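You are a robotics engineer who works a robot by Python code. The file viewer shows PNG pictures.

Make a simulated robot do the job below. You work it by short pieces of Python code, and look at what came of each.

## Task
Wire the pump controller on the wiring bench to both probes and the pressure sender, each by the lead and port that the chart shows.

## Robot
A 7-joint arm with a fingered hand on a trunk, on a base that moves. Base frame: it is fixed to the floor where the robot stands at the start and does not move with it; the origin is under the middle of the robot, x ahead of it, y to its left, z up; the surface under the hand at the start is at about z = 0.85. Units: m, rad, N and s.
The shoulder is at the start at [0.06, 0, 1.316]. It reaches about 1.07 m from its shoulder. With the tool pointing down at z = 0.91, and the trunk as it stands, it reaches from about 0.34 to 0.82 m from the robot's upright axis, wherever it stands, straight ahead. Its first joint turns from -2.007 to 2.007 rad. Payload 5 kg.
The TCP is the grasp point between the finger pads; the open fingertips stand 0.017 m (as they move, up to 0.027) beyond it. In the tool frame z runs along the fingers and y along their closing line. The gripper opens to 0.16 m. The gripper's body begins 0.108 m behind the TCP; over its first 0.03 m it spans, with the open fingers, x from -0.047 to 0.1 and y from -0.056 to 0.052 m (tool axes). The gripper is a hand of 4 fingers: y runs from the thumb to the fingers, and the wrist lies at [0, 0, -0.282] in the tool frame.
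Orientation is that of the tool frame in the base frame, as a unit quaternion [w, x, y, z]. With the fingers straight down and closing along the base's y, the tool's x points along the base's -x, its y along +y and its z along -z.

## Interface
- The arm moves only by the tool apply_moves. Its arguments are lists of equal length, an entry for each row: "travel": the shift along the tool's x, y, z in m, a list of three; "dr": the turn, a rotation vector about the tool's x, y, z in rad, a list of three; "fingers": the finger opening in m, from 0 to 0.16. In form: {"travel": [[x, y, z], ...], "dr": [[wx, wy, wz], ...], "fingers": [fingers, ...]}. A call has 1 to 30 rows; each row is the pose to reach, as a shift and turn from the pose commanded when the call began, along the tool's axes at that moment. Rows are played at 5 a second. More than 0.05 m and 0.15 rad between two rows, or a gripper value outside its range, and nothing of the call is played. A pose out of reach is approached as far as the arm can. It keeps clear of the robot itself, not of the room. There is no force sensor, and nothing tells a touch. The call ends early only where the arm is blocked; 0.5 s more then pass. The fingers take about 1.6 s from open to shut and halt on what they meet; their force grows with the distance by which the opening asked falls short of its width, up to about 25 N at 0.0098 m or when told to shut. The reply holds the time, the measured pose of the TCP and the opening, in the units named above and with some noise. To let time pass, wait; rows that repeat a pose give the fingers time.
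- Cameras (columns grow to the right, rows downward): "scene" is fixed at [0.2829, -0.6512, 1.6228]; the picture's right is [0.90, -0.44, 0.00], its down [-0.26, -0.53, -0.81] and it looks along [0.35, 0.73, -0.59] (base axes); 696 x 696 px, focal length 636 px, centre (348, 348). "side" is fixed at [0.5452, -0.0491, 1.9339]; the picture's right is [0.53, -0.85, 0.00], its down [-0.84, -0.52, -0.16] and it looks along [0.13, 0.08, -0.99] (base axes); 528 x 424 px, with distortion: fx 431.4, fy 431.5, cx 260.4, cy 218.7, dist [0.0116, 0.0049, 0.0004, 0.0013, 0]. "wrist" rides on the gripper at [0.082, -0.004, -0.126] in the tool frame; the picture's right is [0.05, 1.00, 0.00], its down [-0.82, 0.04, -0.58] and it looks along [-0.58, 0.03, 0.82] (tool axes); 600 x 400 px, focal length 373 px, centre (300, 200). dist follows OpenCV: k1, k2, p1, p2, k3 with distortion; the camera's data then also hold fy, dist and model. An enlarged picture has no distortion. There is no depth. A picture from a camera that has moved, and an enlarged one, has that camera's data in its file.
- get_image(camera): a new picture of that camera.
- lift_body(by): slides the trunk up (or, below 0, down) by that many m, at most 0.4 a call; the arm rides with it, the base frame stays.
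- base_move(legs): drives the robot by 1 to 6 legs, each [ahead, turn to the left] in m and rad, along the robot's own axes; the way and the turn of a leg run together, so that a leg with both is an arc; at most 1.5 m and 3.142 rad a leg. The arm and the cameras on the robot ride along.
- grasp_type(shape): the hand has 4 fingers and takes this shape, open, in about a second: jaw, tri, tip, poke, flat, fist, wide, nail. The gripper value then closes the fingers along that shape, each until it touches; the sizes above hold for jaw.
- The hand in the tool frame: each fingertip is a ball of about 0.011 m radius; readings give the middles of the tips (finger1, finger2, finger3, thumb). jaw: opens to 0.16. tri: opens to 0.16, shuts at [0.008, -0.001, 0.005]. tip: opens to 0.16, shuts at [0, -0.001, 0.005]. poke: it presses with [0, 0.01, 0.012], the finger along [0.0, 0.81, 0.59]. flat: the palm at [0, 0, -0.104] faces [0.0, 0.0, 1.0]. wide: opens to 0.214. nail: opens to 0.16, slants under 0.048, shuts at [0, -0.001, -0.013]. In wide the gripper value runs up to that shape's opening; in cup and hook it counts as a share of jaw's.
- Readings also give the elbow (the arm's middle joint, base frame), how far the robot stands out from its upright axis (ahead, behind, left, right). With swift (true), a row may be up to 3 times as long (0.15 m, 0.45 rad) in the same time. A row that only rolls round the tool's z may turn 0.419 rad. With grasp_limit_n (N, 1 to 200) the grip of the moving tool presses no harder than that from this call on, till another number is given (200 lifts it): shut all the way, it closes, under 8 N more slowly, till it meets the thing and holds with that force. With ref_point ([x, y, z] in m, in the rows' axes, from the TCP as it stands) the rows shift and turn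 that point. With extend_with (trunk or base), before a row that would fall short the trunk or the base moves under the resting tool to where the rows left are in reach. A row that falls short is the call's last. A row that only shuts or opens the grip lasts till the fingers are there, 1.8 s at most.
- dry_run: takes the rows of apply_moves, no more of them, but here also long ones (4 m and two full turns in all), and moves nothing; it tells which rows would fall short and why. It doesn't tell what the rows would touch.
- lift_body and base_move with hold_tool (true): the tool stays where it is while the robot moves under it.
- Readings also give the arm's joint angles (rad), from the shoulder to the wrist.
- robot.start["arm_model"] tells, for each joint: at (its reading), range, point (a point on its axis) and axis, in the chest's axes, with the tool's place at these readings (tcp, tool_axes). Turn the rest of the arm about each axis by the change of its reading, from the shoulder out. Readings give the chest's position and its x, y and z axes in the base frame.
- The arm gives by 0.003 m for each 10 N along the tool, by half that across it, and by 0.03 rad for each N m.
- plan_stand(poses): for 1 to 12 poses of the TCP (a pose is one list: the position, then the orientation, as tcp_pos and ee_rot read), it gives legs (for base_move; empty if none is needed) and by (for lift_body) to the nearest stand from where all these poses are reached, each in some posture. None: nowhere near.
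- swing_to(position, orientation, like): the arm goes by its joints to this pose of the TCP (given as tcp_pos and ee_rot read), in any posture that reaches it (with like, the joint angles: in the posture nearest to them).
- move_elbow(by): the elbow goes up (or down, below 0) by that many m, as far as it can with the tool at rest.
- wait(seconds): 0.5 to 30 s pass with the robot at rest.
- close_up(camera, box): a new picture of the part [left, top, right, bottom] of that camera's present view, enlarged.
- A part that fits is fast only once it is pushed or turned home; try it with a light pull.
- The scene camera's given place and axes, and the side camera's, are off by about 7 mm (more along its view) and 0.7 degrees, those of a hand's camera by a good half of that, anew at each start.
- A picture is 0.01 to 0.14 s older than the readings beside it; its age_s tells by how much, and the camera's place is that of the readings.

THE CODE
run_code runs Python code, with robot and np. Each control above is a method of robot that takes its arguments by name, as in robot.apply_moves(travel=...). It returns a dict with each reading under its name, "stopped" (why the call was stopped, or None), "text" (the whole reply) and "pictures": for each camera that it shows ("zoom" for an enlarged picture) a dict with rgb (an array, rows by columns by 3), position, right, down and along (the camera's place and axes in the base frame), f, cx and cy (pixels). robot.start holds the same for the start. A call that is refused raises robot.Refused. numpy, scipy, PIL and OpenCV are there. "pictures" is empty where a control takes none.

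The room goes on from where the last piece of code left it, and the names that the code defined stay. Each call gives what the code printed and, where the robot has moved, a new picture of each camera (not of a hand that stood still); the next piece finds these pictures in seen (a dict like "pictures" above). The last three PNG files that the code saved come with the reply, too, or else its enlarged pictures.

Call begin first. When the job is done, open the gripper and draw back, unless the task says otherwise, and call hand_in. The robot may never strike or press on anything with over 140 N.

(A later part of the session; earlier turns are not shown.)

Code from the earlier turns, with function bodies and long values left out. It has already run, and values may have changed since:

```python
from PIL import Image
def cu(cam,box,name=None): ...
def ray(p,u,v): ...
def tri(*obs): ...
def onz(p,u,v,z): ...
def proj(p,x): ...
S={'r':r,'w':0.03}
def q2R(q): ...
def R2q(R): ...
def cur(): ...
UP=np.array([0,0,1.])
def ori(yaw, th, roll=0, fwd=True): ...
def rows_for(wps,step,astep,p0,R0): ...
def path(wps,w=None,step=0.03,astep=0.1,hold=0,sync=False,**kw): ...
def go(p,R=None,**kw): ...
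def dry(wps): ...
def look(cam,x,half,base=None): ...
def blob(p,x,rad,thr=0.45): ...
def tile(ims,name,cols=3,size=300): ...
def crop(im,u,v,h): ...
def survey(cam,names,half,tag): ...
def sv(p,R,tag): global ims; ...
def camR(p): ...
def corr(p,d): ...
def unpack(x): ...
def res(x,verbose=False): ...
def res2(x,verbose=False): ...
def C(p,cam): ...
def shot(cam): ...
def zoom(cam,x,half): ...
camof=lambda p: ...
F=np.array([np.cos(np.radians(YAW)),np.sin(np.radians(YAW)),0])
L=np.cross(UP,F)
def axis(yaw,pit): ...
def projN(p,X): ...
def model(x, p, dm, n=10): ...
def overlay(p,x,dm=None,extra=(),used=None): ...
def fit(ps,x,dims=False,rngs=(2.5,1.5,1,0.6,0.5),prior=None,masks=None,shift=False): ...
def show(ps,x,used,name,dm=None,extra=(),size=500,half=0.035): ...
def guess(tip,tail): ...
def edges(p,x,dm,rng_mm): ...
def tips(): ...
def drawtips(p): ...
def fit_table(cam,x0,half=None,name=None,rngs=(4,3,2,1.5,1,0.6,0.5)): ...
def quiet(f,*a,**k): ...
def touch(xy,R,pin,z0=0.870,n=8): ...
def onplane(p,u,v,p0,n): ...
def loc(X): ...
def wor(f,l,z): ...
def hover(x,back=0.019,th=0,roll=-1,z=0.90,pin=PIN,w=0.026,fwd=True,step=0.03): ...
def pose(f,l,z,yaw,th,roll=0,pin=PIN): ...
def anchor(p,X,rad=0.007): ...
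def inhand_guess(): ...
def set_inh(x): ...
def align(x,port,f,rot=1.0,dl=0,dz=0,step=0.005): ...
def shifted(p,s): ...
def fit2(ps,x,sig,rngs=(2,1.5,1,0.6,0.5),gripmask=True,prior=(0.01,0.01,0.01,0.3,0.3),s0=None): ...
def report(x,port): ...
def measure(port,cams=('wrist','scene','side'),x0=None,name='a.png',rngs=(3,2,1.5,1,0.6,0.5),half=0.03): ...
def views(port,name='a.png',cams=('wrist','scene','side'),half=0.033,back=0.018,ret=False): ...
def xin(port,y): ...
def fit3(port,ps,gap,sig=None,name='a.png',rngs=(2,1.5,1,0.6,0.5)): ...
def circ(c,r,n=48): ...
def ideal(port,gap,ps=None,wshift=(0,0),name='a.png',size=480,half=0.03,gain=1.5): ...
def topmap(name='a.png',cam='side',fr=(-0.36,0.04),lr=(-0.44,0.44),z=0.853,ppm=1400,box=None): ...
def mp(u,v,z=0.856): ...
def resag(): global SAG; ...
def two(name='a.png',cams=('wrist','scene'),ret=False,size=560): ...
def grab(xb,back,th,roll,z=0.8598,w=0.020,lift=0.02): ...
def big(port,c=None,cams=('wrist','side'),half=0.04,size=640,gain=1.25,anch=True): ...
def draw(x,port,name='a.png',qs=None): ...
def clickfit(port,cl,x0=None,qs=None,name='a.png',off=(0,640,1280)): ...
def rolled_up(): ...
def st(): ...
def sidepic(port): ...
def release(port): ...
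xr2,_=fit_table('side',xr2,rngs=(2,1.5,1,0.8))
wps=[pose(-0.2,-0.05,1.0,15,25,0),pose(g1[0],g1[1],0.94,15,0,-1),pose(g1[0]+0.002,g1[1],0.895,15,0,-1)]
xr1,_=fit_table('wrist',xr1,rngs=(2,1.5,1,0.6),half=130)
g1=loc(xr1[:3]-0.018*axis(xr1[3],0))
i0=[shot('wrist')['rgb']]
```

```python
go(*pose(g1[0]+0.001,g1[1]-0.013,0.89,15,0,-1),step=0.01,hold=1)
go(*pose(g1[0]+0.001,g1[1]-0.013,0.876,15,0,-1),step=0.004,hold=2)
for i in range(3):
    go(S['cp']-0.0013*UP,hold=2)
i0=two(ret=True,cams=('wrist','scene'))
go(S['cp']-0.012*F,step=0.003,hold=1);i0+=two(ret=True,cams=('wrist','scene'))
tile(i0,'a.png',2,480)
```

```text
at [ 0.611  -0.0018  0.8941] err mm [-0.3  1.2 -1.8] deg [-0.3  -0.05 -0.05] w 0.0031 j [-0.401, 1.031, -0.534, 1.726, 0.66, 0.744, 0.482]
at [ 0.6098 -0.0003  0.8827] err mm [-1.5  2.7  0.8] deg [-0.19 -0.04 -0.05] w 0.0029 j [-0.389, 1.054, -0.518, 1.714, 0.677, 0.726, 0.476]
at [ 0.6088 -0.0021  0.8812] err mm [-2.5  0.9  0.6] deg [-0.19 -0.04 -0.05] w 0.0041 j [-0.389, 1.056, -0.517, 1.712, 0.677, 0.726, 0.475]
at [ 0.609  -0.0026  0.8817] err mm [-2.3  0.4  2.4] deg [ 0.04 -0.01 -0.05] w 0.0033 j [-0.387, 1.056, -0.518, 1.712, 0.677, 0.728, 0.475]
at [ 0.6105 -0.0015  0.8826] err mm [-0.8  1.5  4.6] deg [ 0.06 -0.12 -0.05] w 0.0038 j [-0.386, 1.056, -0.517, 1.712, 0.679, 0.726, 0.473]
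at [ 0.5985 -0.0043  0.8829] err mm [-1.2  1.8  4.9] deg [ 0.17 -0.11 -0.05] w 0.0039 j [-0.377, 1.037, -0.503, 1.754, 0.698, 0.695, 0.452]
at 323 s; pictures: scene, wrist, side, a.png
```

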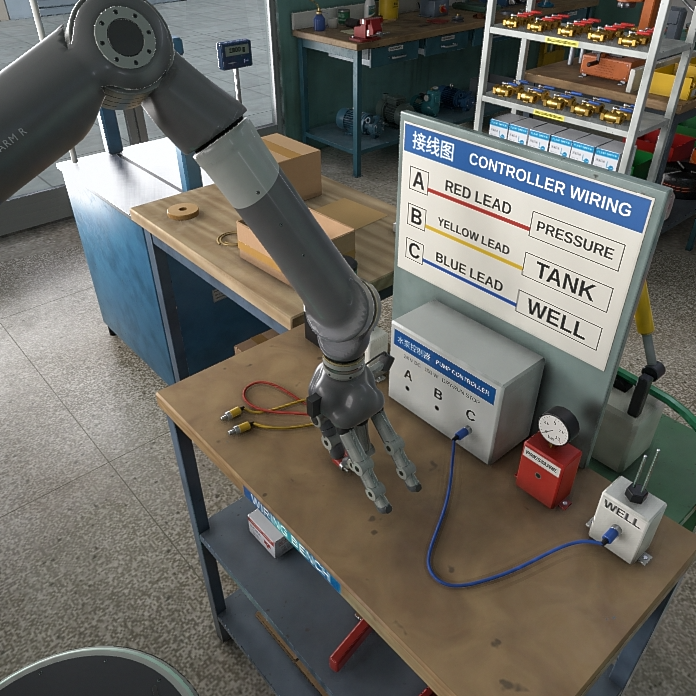

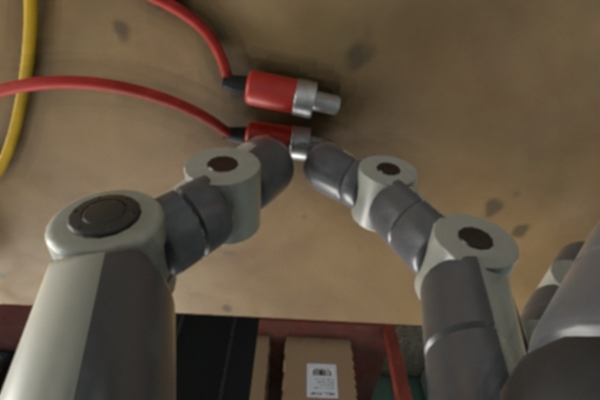

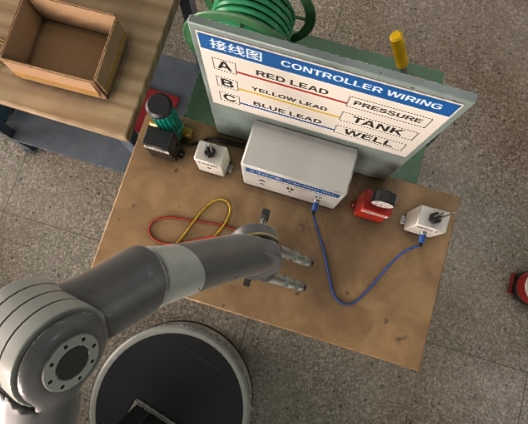

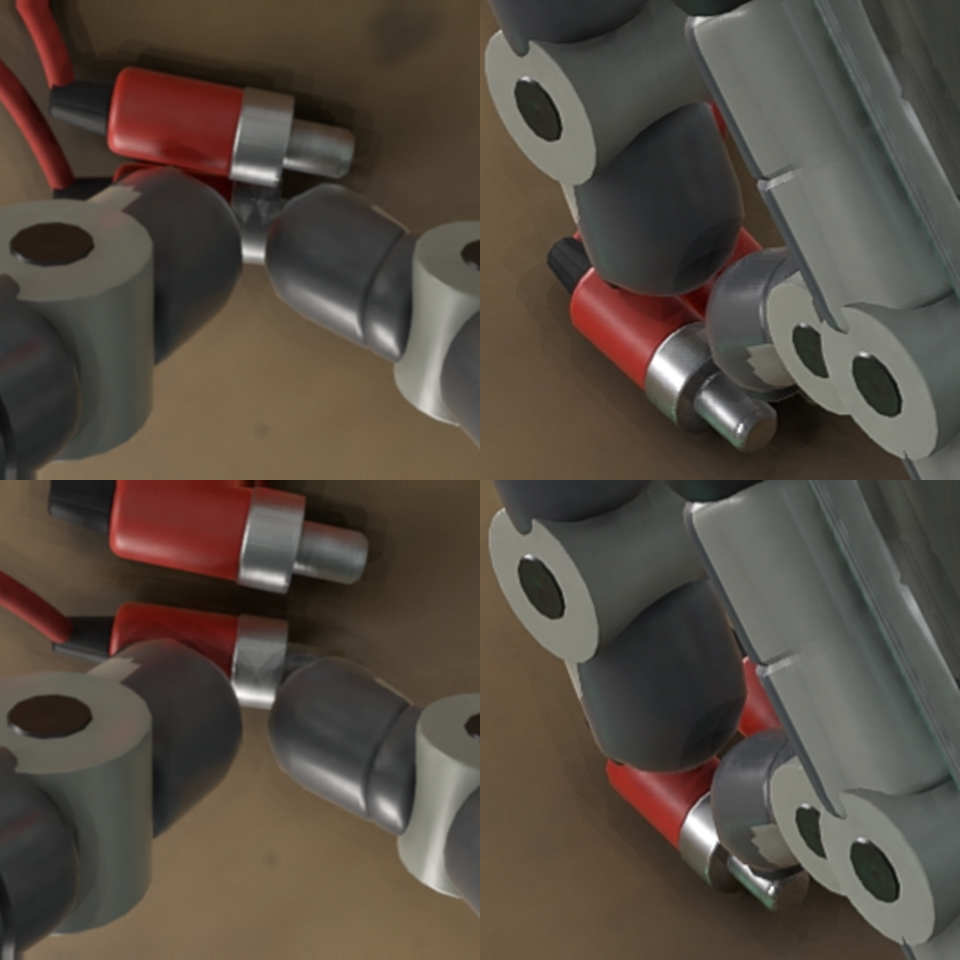

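```python
go(S['cp']+0.012*F+0.002*UP,step=0.003)
go(S['cp']+0.025*UP,step=0.006,hold=1)
go(S['cp'],w=0.062,hold=2);print(S['r']['fingertips'])
xr1,_=fit_table('wrist',xr1,rngs=(3,2,1.5,1,0.6),half=130,name='b.png');resag()
a=axis(xr1[3],0);g1=loc(xr1[:3]-0.0135*a);yw=np.degrees(xr1[3])+90;print(g1,yw)
go(*pose(g1[0]-0.002,g1[1],0.876,yw,0,-1),step=0.006,hold=1)
go(*pose(g1[0]-0.002,g1[1],0.8635,yw,0,-1),step=0.003,hold=2);print(tips()[:,2])
```

```text
at [ 0.612  -0.0023  0.8826] err mm [0.7 0.7 2.6] deg [-0.06 -0.14  0.06] w 0.0044 j [-0.386, 1.056, -0.517, 1.71, 0.674, 0.728, 0.476]
at [ 0.6097 -0.0003  0.9041] err mm [-1.6  2.7 -0.9] deg [-0.3  -0.05 -0.05] w 0.0034 j [-0.408, 1.011, -0.539, 1.735, 0.644, 0.752, 0.489]
at [ 0.6098 -0.0005  0.9038] err mm [-1.5  2.5 -1.2] deg [-0.3  -0.05 -0.05] w 0.0613 j [-0.408, 1.012, -0.539, 1.735, 0.642, 0.752, 0.489]
[[0.0296, 0.1253, -0.015], [0.0001, 0.041, 0.0066], [-0.0301, 0.124, -0.0134], [-0.0008, -0.0442, 0.0036]]
wrist [ 0.6085 -0.0057  0.856 ] -72.4 used 0.63
sag [-1.4  2.6 -2.2]
[-0.172   0.0459  0.856 ] 17.56728785445658
at [0.6028 0.0049 0.8814] err mm [-1.4  1.8 -0.5] deg [-0.1   0.18  0.15] w 0.0613 j [-0.403, 1.047, -0.513, 1.738, 0.686, 0.71, 0.436]
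at [0.6029 0.0051 0.8691] err mm [-1.3  2.  -0.3] deg [-0.21  0.16  0.15] w 0.0613 j [-0.393, 1.07, -0.499, 1.726, 0.702, 0.691, 0.433]
[0.8821 0.8619 0.8808 0.8662]
at 331 s; pictures: scene, wrist, side, b.png
```

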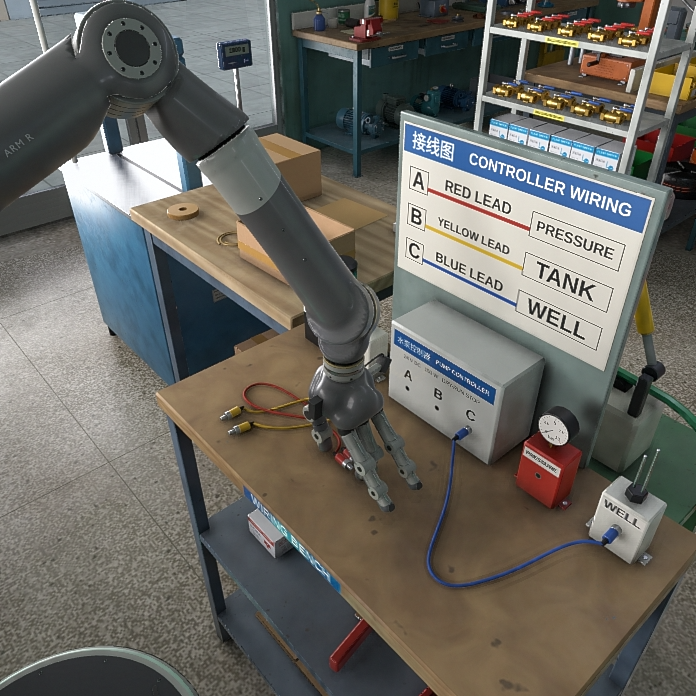

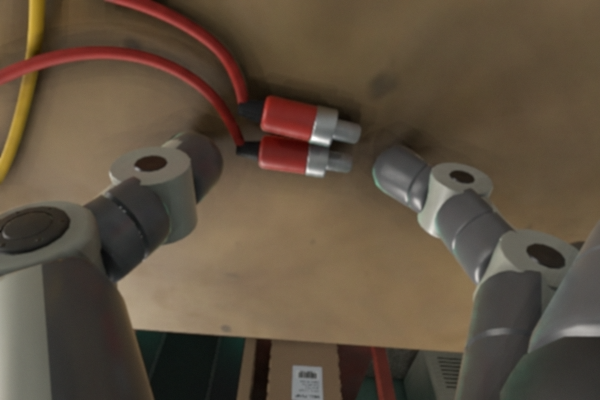

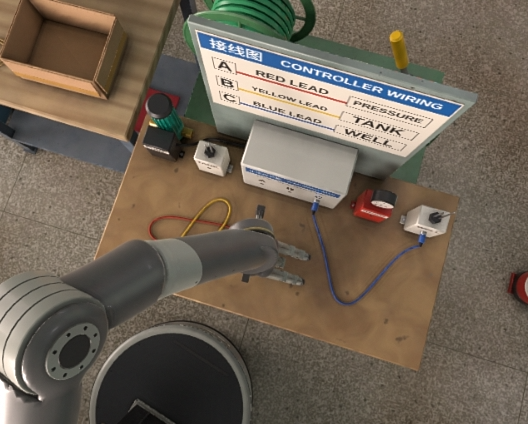

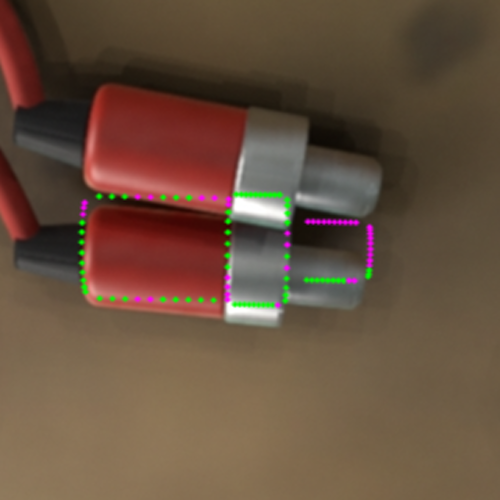

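```python
go(S['cp']-0.001*UP,w=0.053,hold=1)
go(S['cp'],w=0.040,grasp_limit_n=4,hold=2);print(S['r']['fingertips'])
i0=[shot('wrist')['rgb']]
go(S['cp']-0.05*F+0.0015*UP,step=0.005,hold=1);i0.append(shot('wrist')['rgb']);tile(i0,'a.png',2,600)
```

```text
at [0.6032 0.0038 0.8684] err mm [-1.   0.7  0. ] deg [-0.1   0.18  0.15] w 0.048 j [-0.391, 1.072, -0.499, 1.724, 0.702, 0.693, 0.431]
at [0.6032 0.004  0.8687] err mm [-1.   0.9  0.3] deg [-0.21  0.16  0.15] w 0.0386 j [-0.393, 1.072, -0.499, 1.724, 0.702, 0.691, 0.433]
[[0.0309, 0.1249, -0.0149], [0.0, 0.0288, 0.0053], [-0.0302, 0.1247, -0.0139], [-0.0006, -0.032, 0.0038]]
at [ 0.5542 -0.0075  0.8689] err mm [-1.7  2.4 -1. ] deg [-0.2   0.05  0.15] w 0.0396 j [-0.353, 0.998, -0.443, 1.888, 0.782, 0.564, 0.351]
at 336 s; pictures: scene, wrist, side, a.png
```

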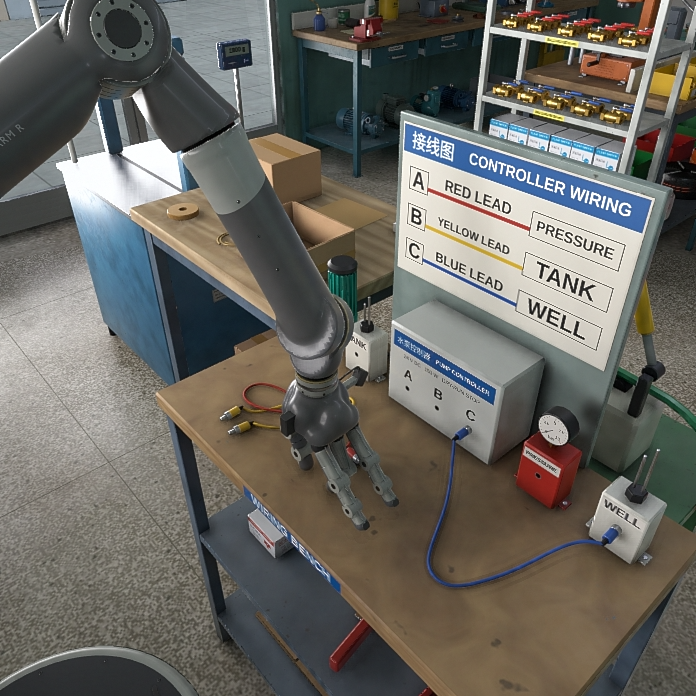

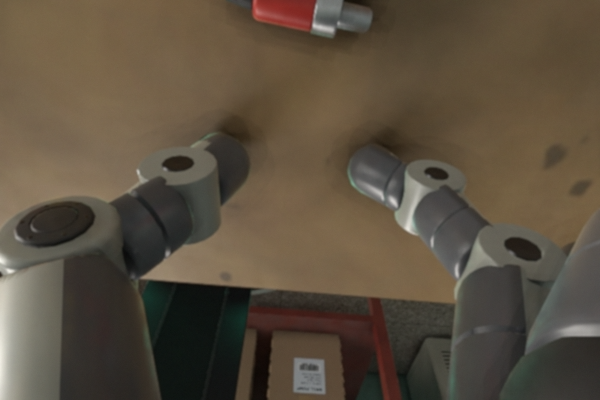

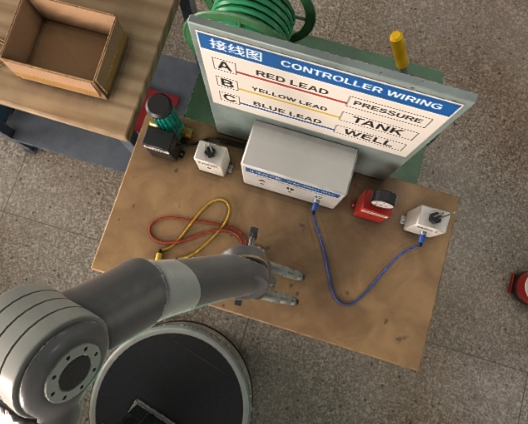

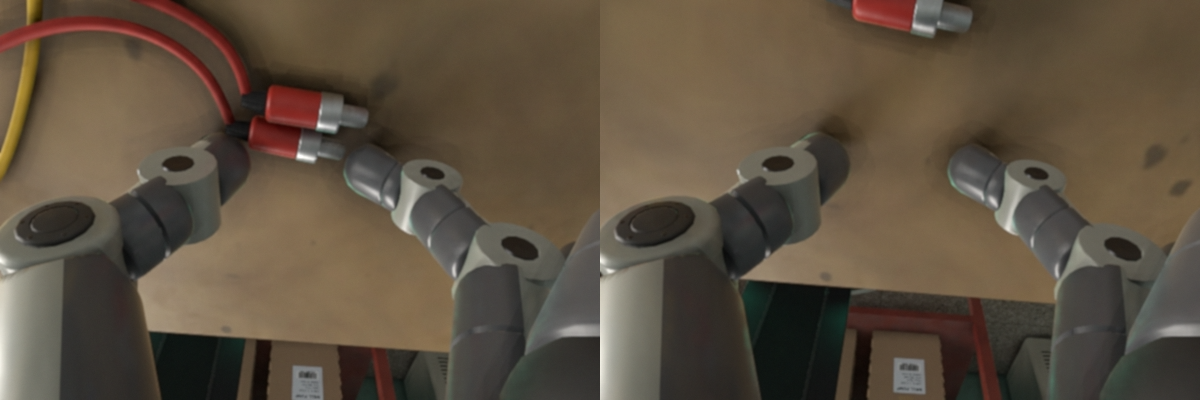

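```python
go(S['cp']+0.04*UP,w=0.004,step=0.015)
wps=[pose(-0.19,0.04,0.96,-40,20,3),pose(-0.16,0.04,0.95,-70,65,12),pose(-0.145,0.045,0.915,-70,65,17)]
dry(wps);path(wps,hold=2);resag()
topmap(cam='wrist',fr=(-0.22,-0.08),lr=(-0.04,0.12),ppm=4500,z=0.856)
```

```text
at [ 0.555  -0.0092  0.9099] err mm [-0.9  0.7  0. ] deg [-0.2   0.05  0.15] w 0.016 j [-0.396, 0.916, -0.503, 1.923, 0.707, 0.632, 0.382]
every row is in reach
fingertips at the last pose, as now bent (base frame): [[0.526, -0.021, 0.987], [0.615, 0.005, 0.921], [0.503, -0.003, 0.934], [0.648, 0.019, 0.91]]
at [0.63   0.0153 0.917 ] err mm [-0.4  0.8 -1.5] deg [ 0.21  0.26 -0.13] w 0.0044 j [-1.19, 1.777, -1.119, 1.414, 0.049, 1.105, 2.81]
sag [-1.6 -0.2 -0.6]
at 344 s; pictures: scene, wrist, side, a.png
```

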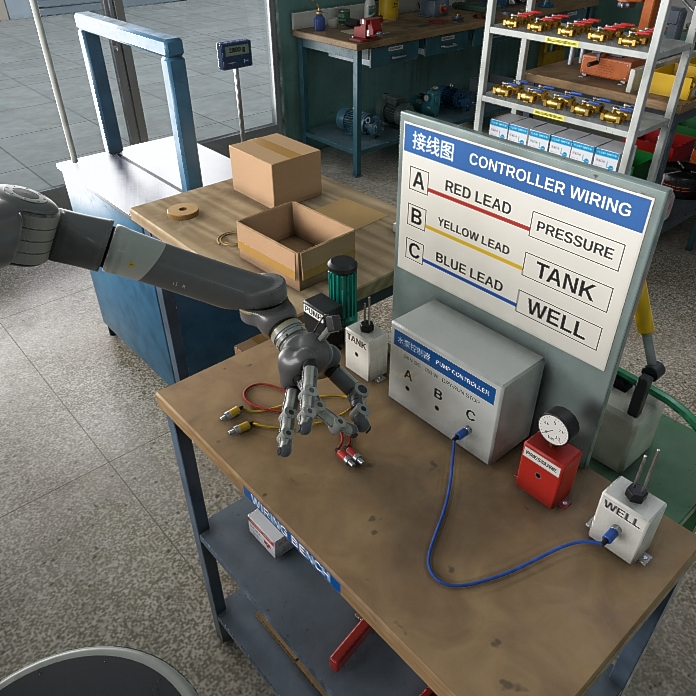

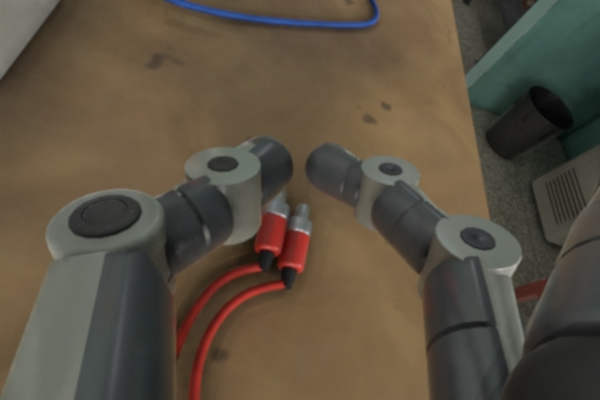

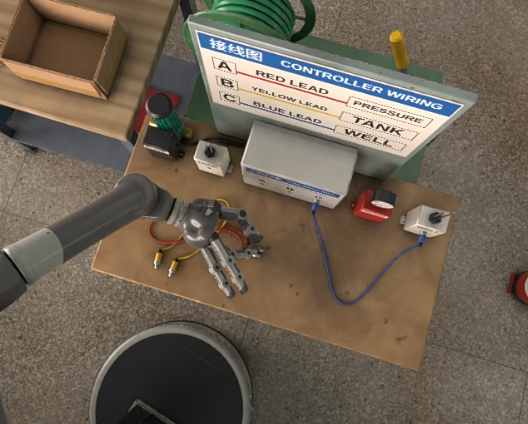

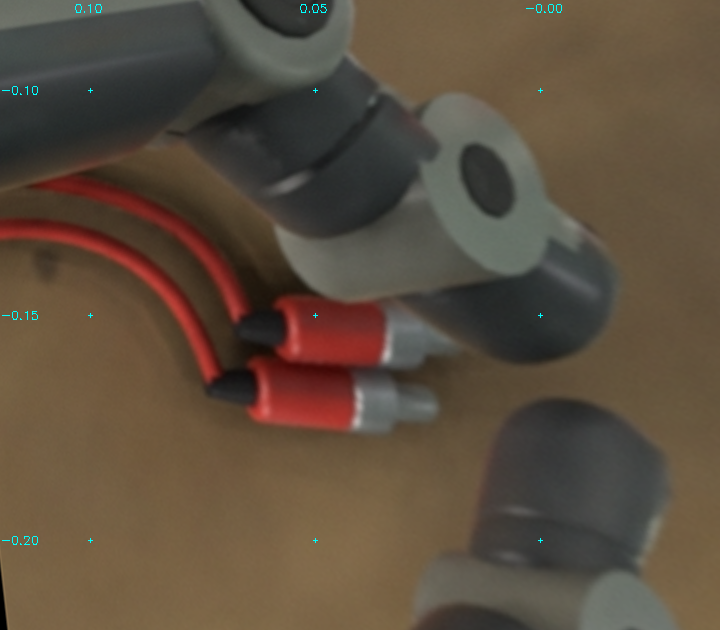

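```python
go(*pose(-0.149,0.043,0.88,-70,65,17),w=0.001,step=0.008,hold=1)
i0=[shot('wrist')['rgb']]
go(*pose(-0.149,0.043,0.8665,-70,65,17),step=0.003,hold=2);print([loc(t) for t in tips()])
i0.append(shot('wrist')['rgb'])
go(S['cp']+0.02*F-0.005*L,step=0.004,hold=1);i0.append(shot('wrist')['rgb'])
tile([i[60:300,160:440] for i in i0],'a.png',3,420)
```

```text
at [0.6263 0.0156 0.8831] err mm [-1.   1.4 -0.4] deg [ 0.29  0.21 -0.09] w 0.0001 j [-1.129, 1.747, -0.998, 1.36, -0.112, 1.084, 2.965]
at [0.628  0.0155 0.8741] err mm [0.7 1.3 4.1] deg [-0.24  0.06 -0.08] w 0.0001 j [-1.115, 1.763, -0.983, 1.328, -0.138, 1.094, 2.993]
[array([-0.2388,  0.0284,  0.9314]), array([-0.1563,  0.0417,  0.8741]), array([-0.2576,  0.0516,  0.8792]), array([-0.1373,  0.0451,  0.87  ])]
at [0.646  0.0152 0.8715] err mm [-1.9  0.6  1.5] deg [-0.19  0.15 -0.13] w 0.0001 j [-1.058, 1.77, -0.984, 1.246, -0.178, 1.134, 2.983]
at 349 s; pictures: scene, wrist, side, a.png
```

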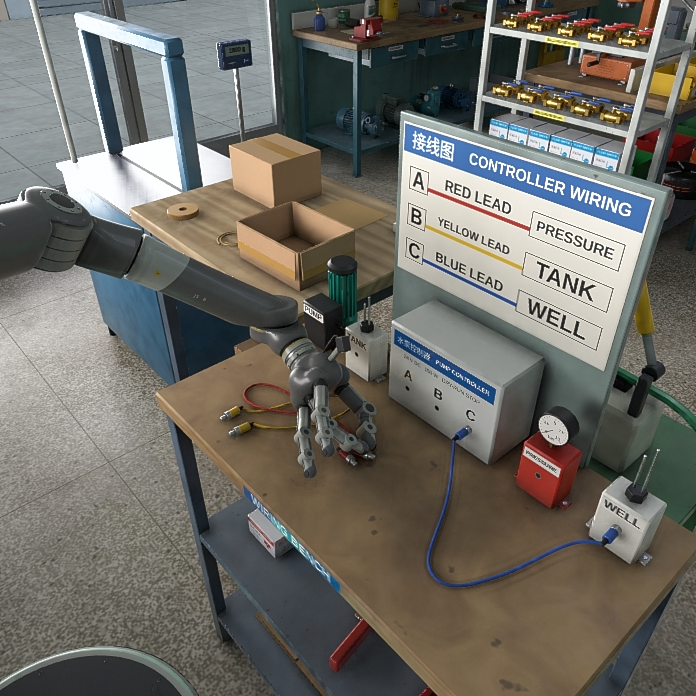

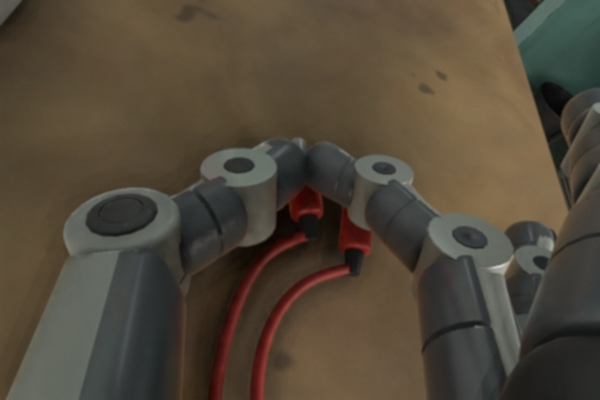

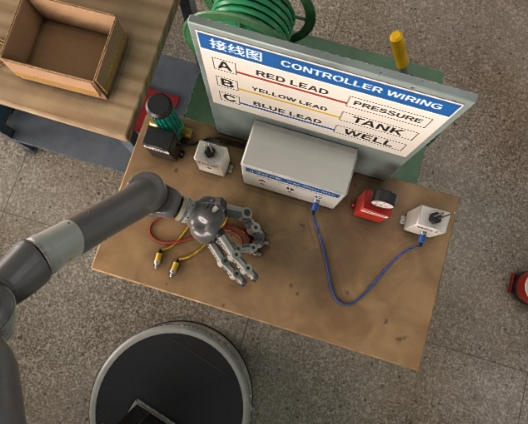

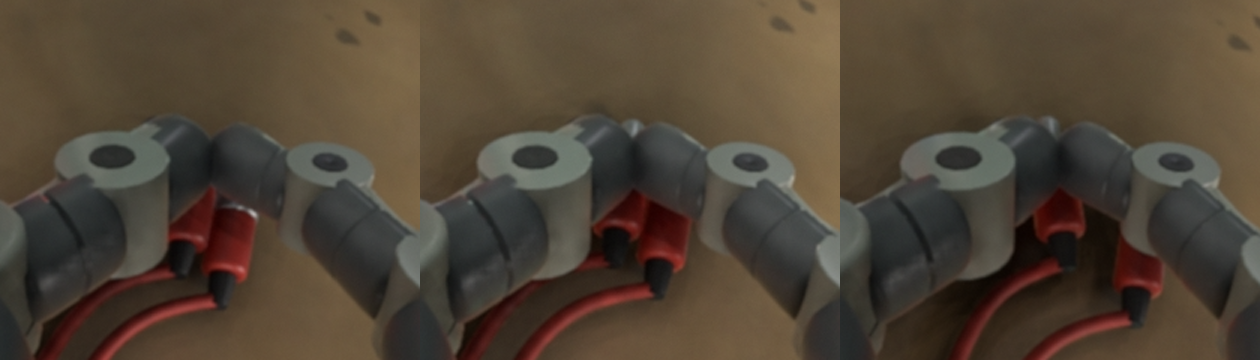

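```python
go(S['cp']+0.027*F-0.008*L,step=0.004,hold=1)
go(S['cp']+0.03*UP,w=0.02,step=0.008,hold=1)
path([pose(-0.16,0.03,0.96,-70,40,5),pose(-0.13,0.03,0.95,-75,0,-1)],hold=1)
topmap(cam='wrist',fr=(-0.24,-0.04),lr=(-0.04,0.3),ppm=3000,z=0.856)
```

```text
at [0.6746 0.0165 0.8719] err mm [-1.4  2.7  1.9] deg [-0.14  0.19 -0.08] w 0.0001 j [-0.986, 1.792, -1.012, 1.126, -0.204, 1.199, 2.948]
at [0.6765 0.0152 0.8982] err mm [ 0.5  1.4 -1.8] deg [0.25 0.21 0.09] w 0.0191 j [-1.026, 1.768, -1.065, 1.197, -0.133, 1.173, 2.887]
at [0.6494 0.0046 0.955 ] err mm [-0.3  2.  -0.9] deg [0.26 0.13 0.28] w 0.0194 j [-0.445, 0.988, -0.613, 1.639, 0.55, 0.887, 2.103]
at 357 s; pictures: scene, wrist, side, a.png
```

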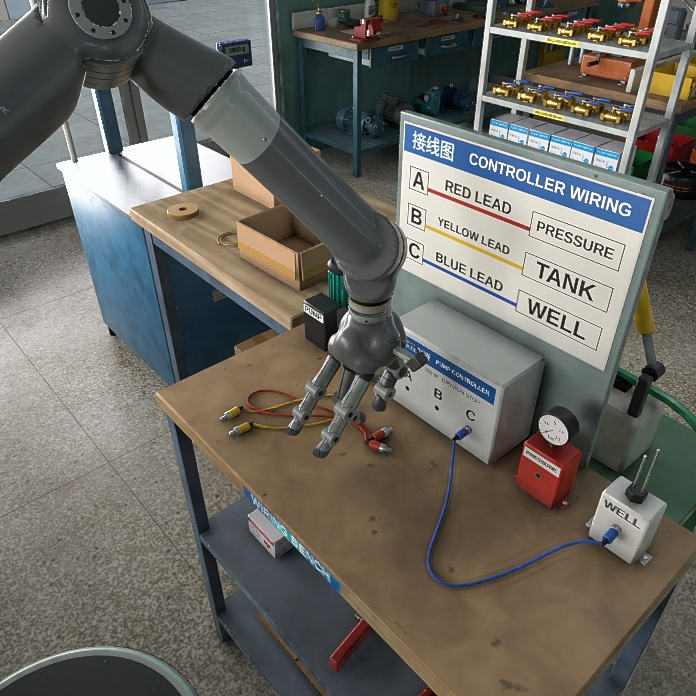

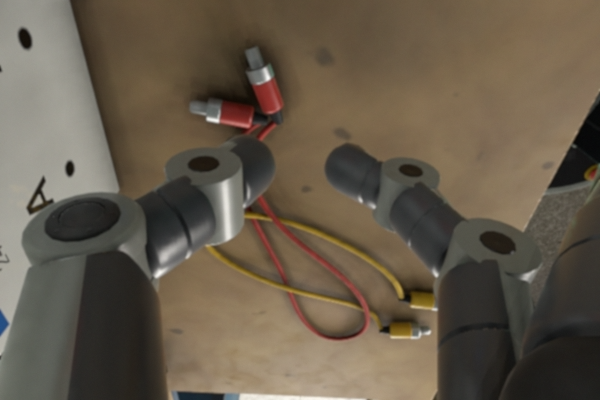

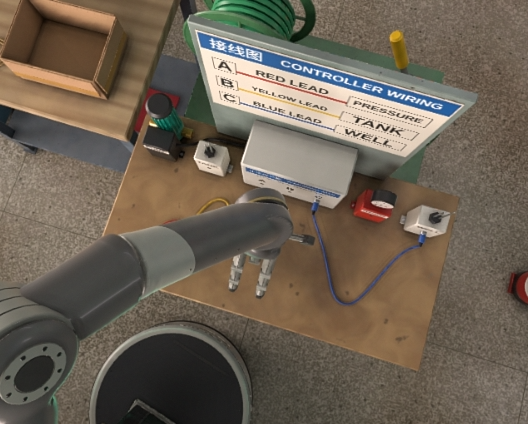

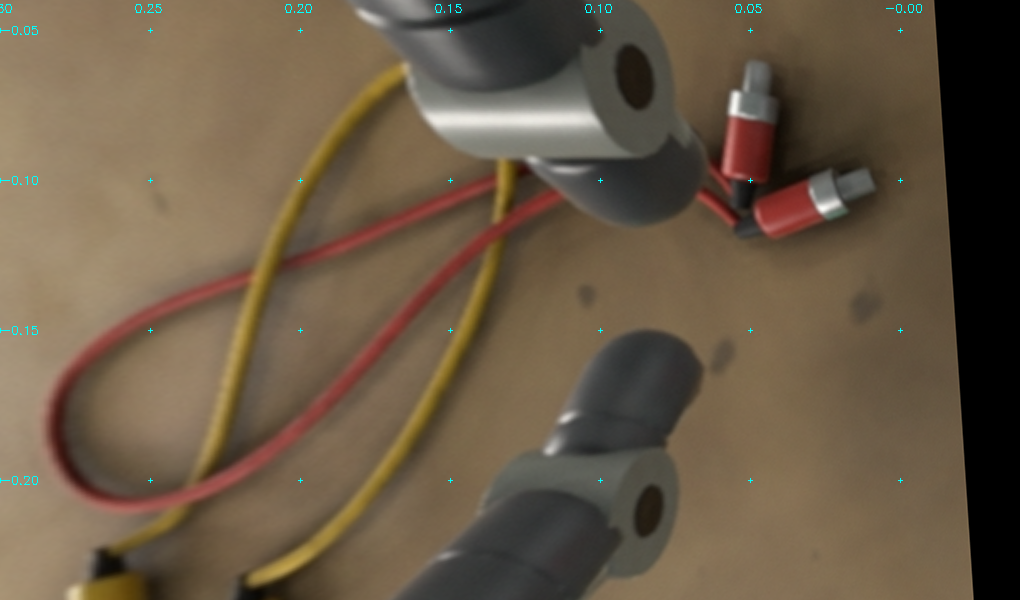

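```python
xr1=guess(mp(874,178),mp(738,232));print(loc(xr1[:3]),np.degrees(xr1[3]))
hover(xr1,back=0.008,z=0.895,w=0.021,step=0.015)
xr1,zw=fit_table('wrist',xr1,name='a.png',half=130);resag();print(loc(xr1[:3]))
```

```text
[-0.1038  0.0198  0.856 ] -53.34401096157757
at [0.672  0.0059 0.9007] err mm [-1.1  0.3 -0.2] deg [-0.03  0.39  0.01] w 0.0201 j [-0.344, 1.098, -0.489, 1.504, 0.494, 0.831, 1.817]
wrist [0.6779 0.0002 0.856 ] -53.8 used 0.88
sag [ 0.3  0.5 -0.6]
[-0.1029  0.0201  0.856 ]
at 358 s; pictures: scene, wrist, side, a.png
```

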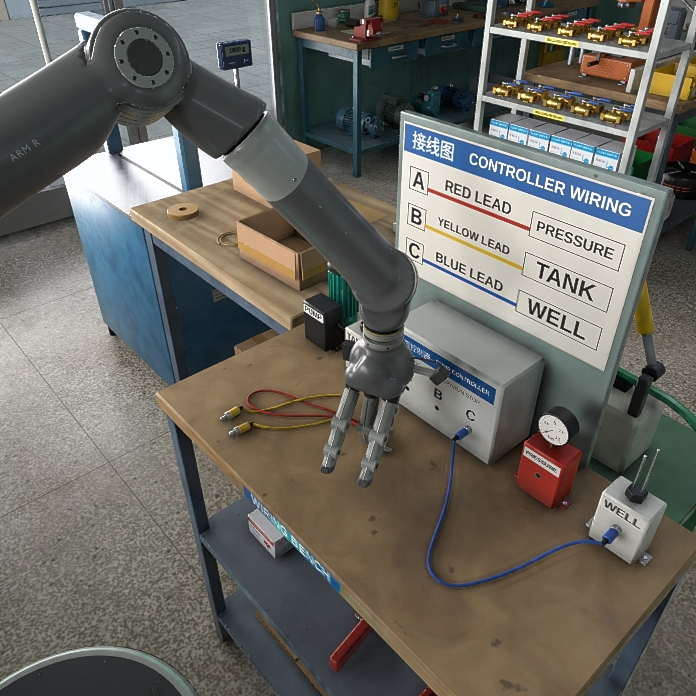

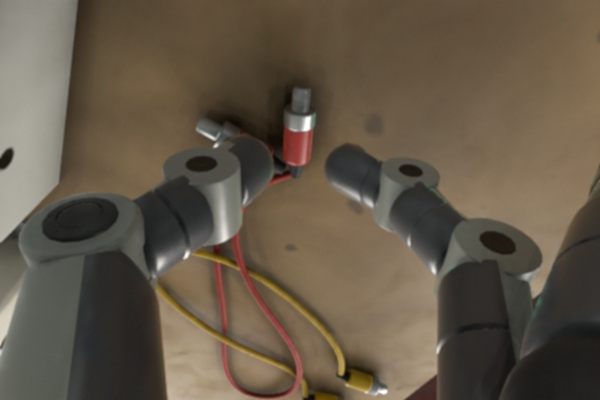

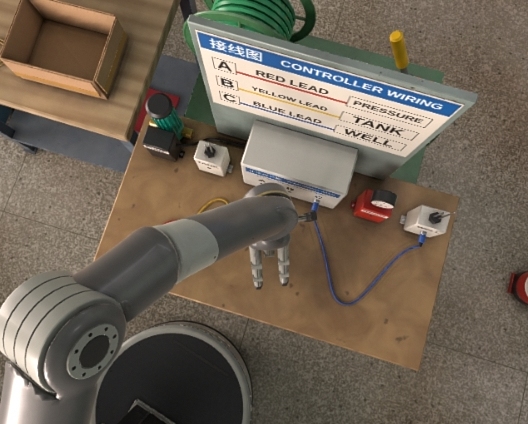

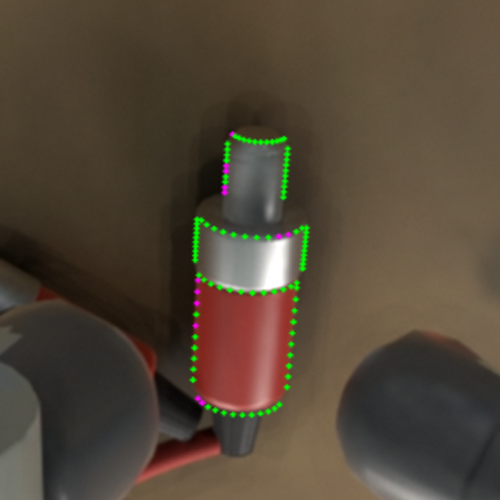

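```python
def grab(xb,back,th,roll,z=0.8598,w=0.020,lift=0.02,cams=('wrist','side')):
    hover(xb,back=back,th=th,roll=roll,z=0.872,w=w,step=0.006)
    hover(xb,back=back,th=th,roll=roll,z=z,w=w,step=0.003);print(tips()[:,2])
    i0=two(ret=True,cams=cams)
    go(S['cp'],w=0.0,grasp_limit_n=5,hold=1);print(S['r']['fingertips'],tips()[:,2])
    i1=two(ret=True,cams=cams)
    go(S['cp']+[0,0,lift],step=0.004,hold=2);print(S['r']['fingertips'])
    i2=two(ret=True,cams=cams);tile([i[k] for k in range(len(cams)) for i in(i0,i1,i2)],'a.png',3,400)
grab(xr1,0.005,0,-1,z=0.861,w=0.019,lift=0.017,cams=('wrist',))
```

```text
at [0.6729 0.004  0.8772] err mm [-0.9  0.9 -0.7] deg [0.07 0.34 0.1 ] w 0.0187 j [-0.326, 1.145, -0.475, 1.478, 0.518, 0.806, 1.82]
at [0.671  0.0045 0.8674] err mm [-2.8  1.4  0.5] deg [ 0.02  0.24 -0.06] w 0.0191 j [-0.325, 1.161, -0.469, 1.471, 0.527, 0.796, 1.822]
[0.8781 0.8613 0.8807 0.8635]
at [0.6728 0.0047 0.8682] err mm [-1.   1.6  1.3] deg [ 0.07  0.09 -0.  ] w 0.0091 j [-0.323, 1.159, -0.466, 1.473, 0.531, 0.787, 1.82]
[[0.0302, 0.1239, -0.0142], [0.0004, 0.0147, 0.0058], [-0.0298, 0.1244, -0.0143], [-0.0004, -0.0166, 0.0038]] [0.8802 0.8622 0.8804 0.8647]
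at [0.6723 0.005  0.8835] err mm [-1.5  1.9 -0.4] deg [-0.03  0.14 -0.  ] w 0.0092 j [-0.332, 1.133, -0.478, 1.489, 0.517, 0.806, 1.82]
[[0.0304, 0.1, 0.0022], [0.0004, 0.0147, 0.0058], [-0.0299, 0.0991, 0.0019], [-0.0004, -0.0166, 0.0038]]
at 364 s; pictures: scene, wrist, side, a.png
```

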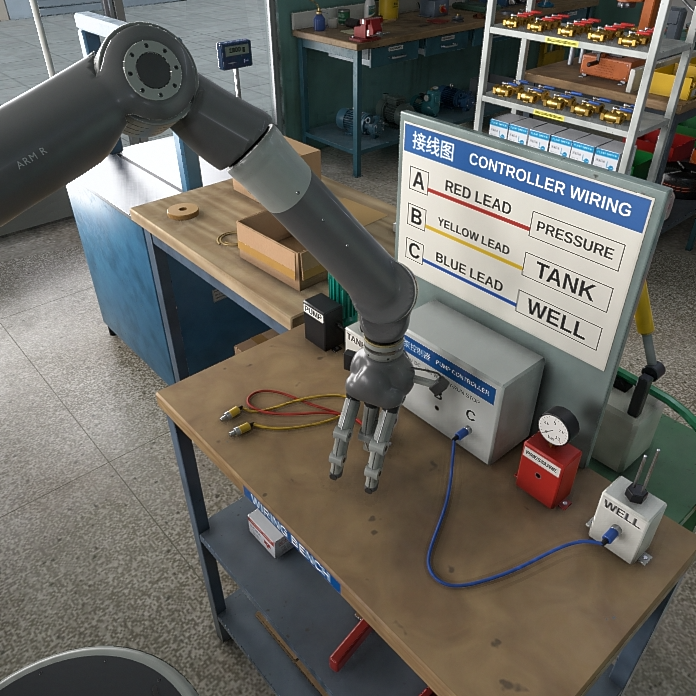

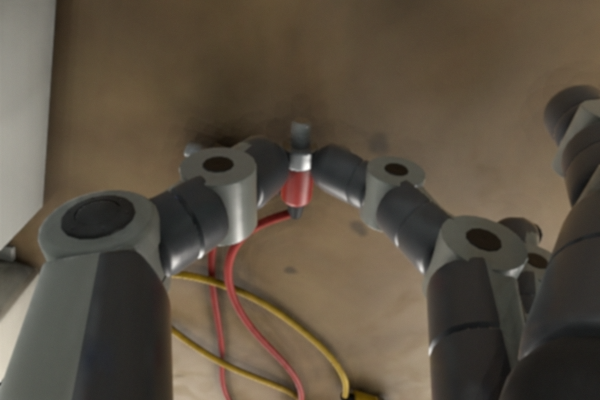

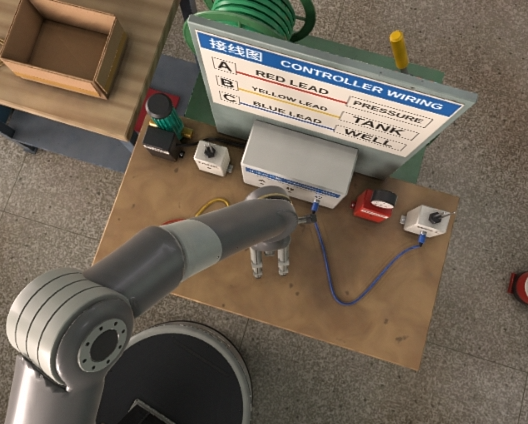

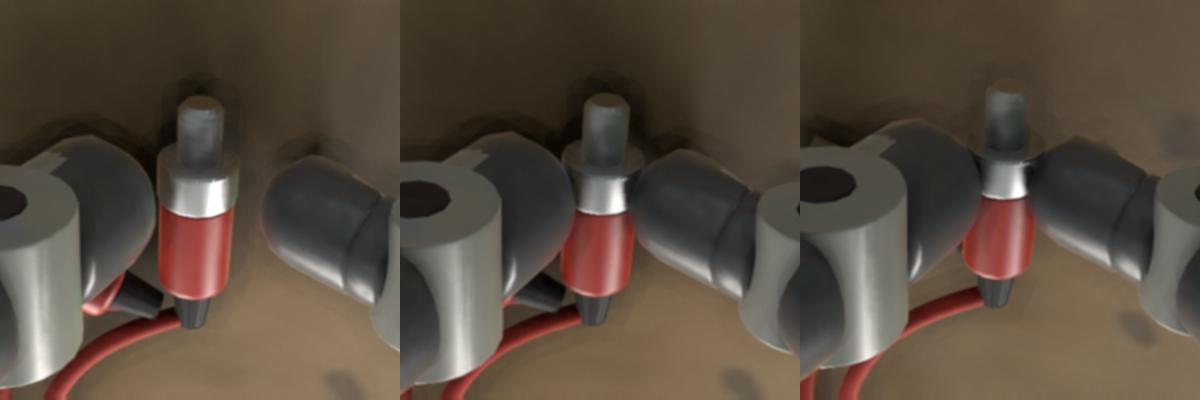

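```python
import inspect
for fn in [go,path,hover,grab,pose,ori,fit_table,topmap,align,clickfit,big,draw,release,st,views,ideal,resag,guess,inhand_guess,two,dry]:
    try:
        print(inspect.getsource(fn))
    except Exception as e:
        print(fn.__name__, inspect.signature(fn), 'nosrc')
print(cur(), loc(cur()[0]) if isinstance(cur(),tuple) else None)
two('look')
```

```text
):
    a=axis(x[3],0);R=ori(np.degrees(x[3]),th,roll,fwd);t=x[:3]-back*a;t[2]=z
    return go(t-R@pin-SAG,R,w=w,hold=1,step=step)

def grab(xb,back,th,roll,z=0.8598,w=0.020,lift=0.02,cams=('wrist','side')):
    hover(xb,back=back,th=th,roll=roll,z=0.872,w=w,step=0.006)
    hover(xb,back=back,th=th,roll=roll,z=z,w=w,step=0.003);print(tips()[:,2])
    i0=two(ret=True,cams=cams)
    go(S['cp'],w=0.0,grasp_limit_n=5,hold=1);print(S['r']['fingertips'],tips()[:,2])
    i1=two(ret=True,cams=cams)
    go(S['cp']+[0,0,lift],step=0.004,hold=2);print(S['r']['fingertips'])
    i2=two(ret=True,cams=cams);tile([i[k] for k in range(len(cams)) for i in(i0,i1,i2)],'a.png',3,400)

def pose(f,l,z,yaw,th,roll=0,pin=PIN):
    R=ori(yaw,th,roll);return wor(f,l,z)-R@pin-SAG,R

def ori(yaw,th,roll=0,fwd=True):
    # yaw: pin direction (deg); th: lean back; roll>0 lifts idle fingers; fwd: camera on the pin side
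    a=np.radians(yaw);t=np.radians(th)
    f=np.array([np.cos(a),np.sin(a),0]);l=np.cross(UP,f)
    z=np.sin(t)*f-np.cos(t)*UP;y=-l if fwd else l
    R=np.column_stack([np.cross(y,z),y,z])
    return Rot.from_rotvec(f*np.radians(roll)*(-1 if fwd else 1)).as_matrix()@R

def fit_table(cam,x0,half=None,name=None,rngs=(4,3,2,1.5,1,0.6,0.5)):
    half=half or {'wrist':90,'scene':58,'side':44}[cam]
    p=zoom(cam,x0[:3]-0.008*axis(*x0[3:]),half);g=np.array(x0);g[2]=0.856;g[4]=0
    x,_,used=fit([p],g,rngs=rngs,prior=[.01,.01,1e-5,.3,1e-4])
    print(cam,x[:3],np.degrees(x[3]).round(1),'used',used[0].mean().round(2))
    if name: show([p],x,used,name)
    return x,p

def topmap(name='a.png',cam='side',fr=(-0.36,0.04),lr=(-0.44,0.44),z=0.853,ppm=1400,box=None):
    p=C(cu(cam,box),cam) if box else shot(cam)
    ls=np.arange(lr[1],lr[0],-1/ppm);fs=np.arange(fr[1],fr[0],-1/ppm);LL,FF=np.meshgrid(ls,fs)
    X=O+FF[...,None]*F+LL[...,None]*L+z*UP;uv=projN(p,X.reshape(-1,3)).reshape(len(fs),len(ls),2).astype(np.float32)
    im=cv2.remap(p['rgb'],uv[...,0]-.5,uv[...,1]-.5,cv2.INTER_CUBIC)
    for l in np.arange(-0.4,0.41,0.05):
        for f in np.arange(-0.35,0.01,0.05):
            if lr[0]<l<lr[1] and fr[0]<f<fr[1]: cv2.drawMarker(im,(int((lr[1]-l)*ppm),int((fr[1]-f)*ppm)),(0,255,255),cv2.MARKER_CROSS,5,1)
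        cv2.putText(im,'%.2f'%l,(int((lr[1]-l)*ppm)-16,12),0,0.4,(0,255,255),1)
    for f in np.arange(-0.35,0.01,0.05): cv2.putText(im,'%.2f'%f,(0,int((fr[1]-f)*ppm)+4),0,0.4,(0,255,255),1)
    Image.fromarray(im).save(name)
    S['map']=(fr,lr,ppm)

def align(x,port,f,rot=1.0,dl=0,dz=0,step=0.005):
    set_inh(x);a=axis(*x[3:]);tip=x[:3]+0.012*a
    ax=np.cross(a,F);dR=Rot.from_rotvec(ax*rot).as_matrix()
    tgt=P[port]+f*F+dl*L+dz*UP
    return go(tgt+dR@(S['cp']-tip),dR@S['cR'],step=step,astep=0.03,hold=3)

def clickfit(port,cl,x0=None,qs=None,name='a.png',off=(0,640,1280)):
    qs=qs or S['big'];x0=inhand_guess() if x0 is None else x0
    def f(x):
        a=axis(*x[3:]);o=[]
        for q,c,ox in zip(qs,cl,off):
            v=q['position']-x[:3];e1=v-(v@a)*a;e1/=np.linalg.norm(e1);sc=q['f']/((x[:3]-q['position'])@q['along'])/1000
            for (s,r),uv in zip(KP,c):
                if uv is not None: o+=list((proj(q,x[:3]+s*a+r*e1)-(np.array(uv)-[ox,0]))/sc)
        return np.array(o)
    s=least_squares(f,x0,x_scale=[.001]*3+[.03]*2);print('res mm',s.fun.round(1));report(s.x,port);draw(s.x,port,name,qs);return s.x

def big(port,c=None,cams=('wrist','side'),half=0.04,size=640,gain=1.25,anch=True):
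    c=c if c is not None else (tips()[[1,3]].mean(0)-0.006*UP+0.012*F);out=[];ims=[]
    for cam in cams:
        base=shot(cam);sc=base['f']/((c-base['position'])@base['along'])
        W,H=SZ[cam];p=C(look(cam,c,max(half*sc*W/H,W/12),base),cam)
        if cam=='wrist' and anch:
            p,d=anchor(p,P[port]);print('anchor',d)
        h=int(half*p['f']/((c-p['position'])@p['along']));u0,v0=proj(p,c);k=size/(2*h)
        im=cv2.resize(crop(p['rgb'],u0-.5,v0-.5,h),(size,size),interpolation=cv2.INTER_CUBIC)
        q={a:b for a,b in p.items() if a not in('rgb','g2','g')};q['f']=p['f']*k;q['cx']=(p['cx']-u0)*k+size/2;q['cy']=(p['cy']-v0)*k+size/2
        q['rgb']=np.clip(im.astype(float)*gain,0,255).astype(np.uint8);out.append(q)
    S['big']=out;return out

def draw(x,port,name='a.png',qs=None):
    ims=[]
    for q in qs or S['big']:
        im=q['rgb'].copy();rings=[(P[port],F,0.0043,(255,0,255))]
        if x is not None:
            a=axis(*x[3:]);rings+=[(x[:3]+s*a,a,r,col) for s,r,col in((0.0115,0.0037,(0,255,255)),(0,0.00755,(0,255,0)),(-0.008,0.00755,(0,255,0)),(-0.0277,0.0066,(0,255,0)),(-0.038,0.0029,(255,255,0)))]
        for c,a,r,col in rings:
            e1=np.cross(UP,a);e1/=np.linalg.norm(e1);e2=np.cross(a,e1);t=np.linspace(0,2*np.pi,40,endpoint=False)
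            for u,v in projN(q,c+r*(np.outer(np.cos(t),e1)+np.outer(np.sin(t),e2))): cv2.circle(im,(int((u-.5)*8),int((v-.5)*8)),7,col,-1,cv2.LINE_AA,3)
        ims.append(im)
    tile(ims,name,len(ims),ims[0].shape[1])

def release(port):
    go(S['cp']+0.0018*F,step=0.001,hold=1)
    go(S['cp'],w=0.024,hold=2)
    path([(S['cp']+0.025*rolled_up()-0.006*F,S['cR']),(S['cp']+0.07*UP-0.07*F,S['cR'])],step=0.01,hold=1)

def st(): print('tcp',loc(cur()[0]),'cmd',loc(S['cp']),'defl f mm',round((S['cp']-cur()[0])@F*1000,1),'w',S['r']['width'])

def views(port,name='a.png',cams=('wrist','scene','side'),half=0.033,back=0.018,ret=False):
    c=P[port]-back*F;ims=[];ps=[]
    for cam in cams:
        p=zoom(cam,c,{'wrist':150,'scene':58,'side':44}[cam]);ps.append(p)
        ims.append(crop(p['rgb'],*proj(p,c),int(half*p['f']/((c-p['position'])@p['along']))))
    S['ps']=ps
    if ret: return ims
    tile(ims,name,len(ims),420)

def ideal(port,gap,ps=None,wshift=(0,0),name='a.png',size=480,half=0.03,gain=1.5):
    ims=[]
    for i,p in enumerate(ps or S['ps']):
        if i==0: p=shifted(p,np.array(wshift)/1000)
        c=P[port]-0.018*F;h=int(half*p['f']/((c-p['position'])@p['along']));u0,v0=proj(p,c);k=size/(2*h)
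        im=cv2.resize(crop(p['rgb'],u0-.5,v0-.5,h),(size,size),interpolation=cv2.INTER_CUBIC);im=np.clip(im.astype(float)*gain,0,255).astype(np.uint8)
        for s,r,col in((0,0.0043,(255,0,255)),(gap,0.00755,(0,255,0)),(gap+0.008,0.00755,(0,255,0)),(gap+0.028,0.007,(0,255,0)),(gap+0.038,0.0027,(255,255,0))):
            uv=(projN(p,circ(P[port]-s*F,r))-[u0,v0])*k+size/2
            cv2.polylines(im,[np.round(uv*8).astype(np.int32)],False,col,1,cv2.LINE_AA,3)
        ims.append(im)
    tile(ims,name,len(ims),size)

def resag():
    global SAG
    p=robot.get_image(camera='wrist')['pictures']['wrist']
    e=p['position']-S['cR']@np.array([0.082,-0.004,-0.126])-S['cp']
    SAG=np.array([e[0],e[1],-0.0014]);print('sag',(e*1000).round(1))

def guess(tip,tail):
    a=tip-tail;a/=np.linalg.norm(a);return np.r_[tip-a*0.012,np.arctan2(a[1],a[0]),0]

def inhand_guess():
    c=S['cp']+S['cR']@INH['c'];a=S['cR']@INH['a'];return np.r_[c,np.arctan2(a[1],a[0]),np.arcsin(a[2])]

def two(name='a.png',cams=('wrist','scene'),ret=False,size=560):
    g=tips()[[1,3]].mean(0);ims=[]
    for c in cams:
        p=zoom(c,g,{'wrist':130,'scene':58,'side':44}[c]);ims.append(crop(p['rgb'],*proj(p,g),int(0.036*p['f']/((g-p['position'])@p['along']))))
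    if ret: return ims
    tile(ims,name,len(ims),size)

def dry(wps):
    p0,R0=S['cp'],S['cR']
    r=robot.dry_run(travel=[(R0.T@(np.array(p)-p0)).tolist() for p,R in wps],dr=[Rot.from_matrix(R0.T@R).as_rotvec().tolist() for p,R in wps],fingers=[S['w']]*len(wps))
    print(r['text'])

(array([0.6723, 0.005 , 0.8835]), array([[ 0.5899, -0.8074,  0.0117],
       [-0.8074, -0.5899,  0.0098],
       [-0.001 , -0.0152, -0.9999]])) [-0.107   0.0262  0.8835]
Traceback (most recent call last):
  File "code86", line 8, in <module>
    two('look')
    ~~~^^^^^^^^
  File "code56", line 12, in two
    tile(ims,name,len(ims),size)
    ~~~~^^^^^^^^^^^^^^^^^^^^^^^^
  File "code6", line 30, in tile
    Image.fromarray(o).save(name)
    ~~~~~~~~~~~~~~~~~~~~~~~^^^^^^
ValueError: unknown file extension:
at 364 s; pictures: 752_zoom.png, 754_zoom.png
```

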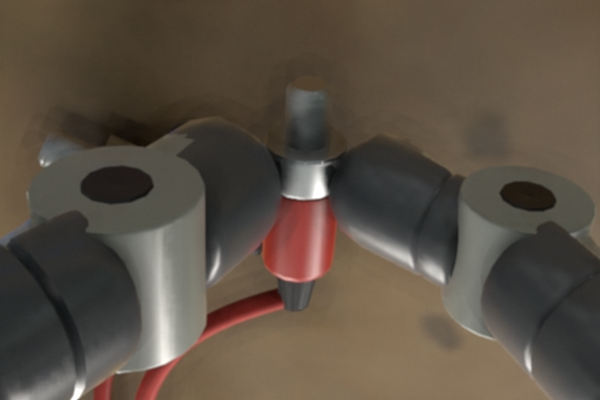

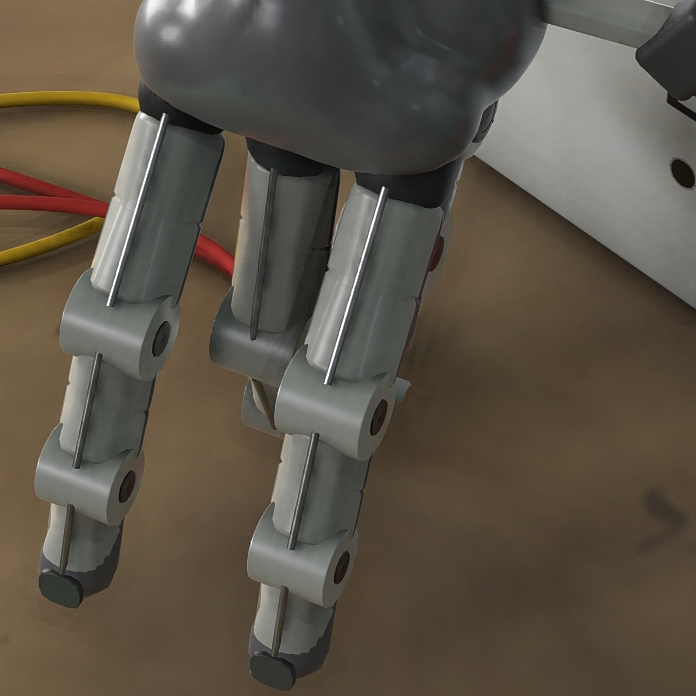

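```python
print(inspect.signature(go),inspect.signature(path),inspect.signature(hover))
p=shot('scene');Image.fromarray(p['rgb']).save('b.png')
topmap('a.png',lr=(-0.12,0.44),ppm=1800,box=[80,130,310,315])
topmap('c.png',cam='scene',lr=(-0.12,0.44),ppm=1800,box=[130,200,430,500])
```

```text
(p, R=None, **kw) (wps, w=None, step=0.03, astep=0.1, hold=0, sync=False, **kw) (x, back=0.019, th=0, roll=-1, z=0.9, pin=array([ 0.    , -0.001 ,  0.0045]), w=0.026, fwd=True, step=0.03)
at 364 s; pictures: b.png, a.png, c.png
```

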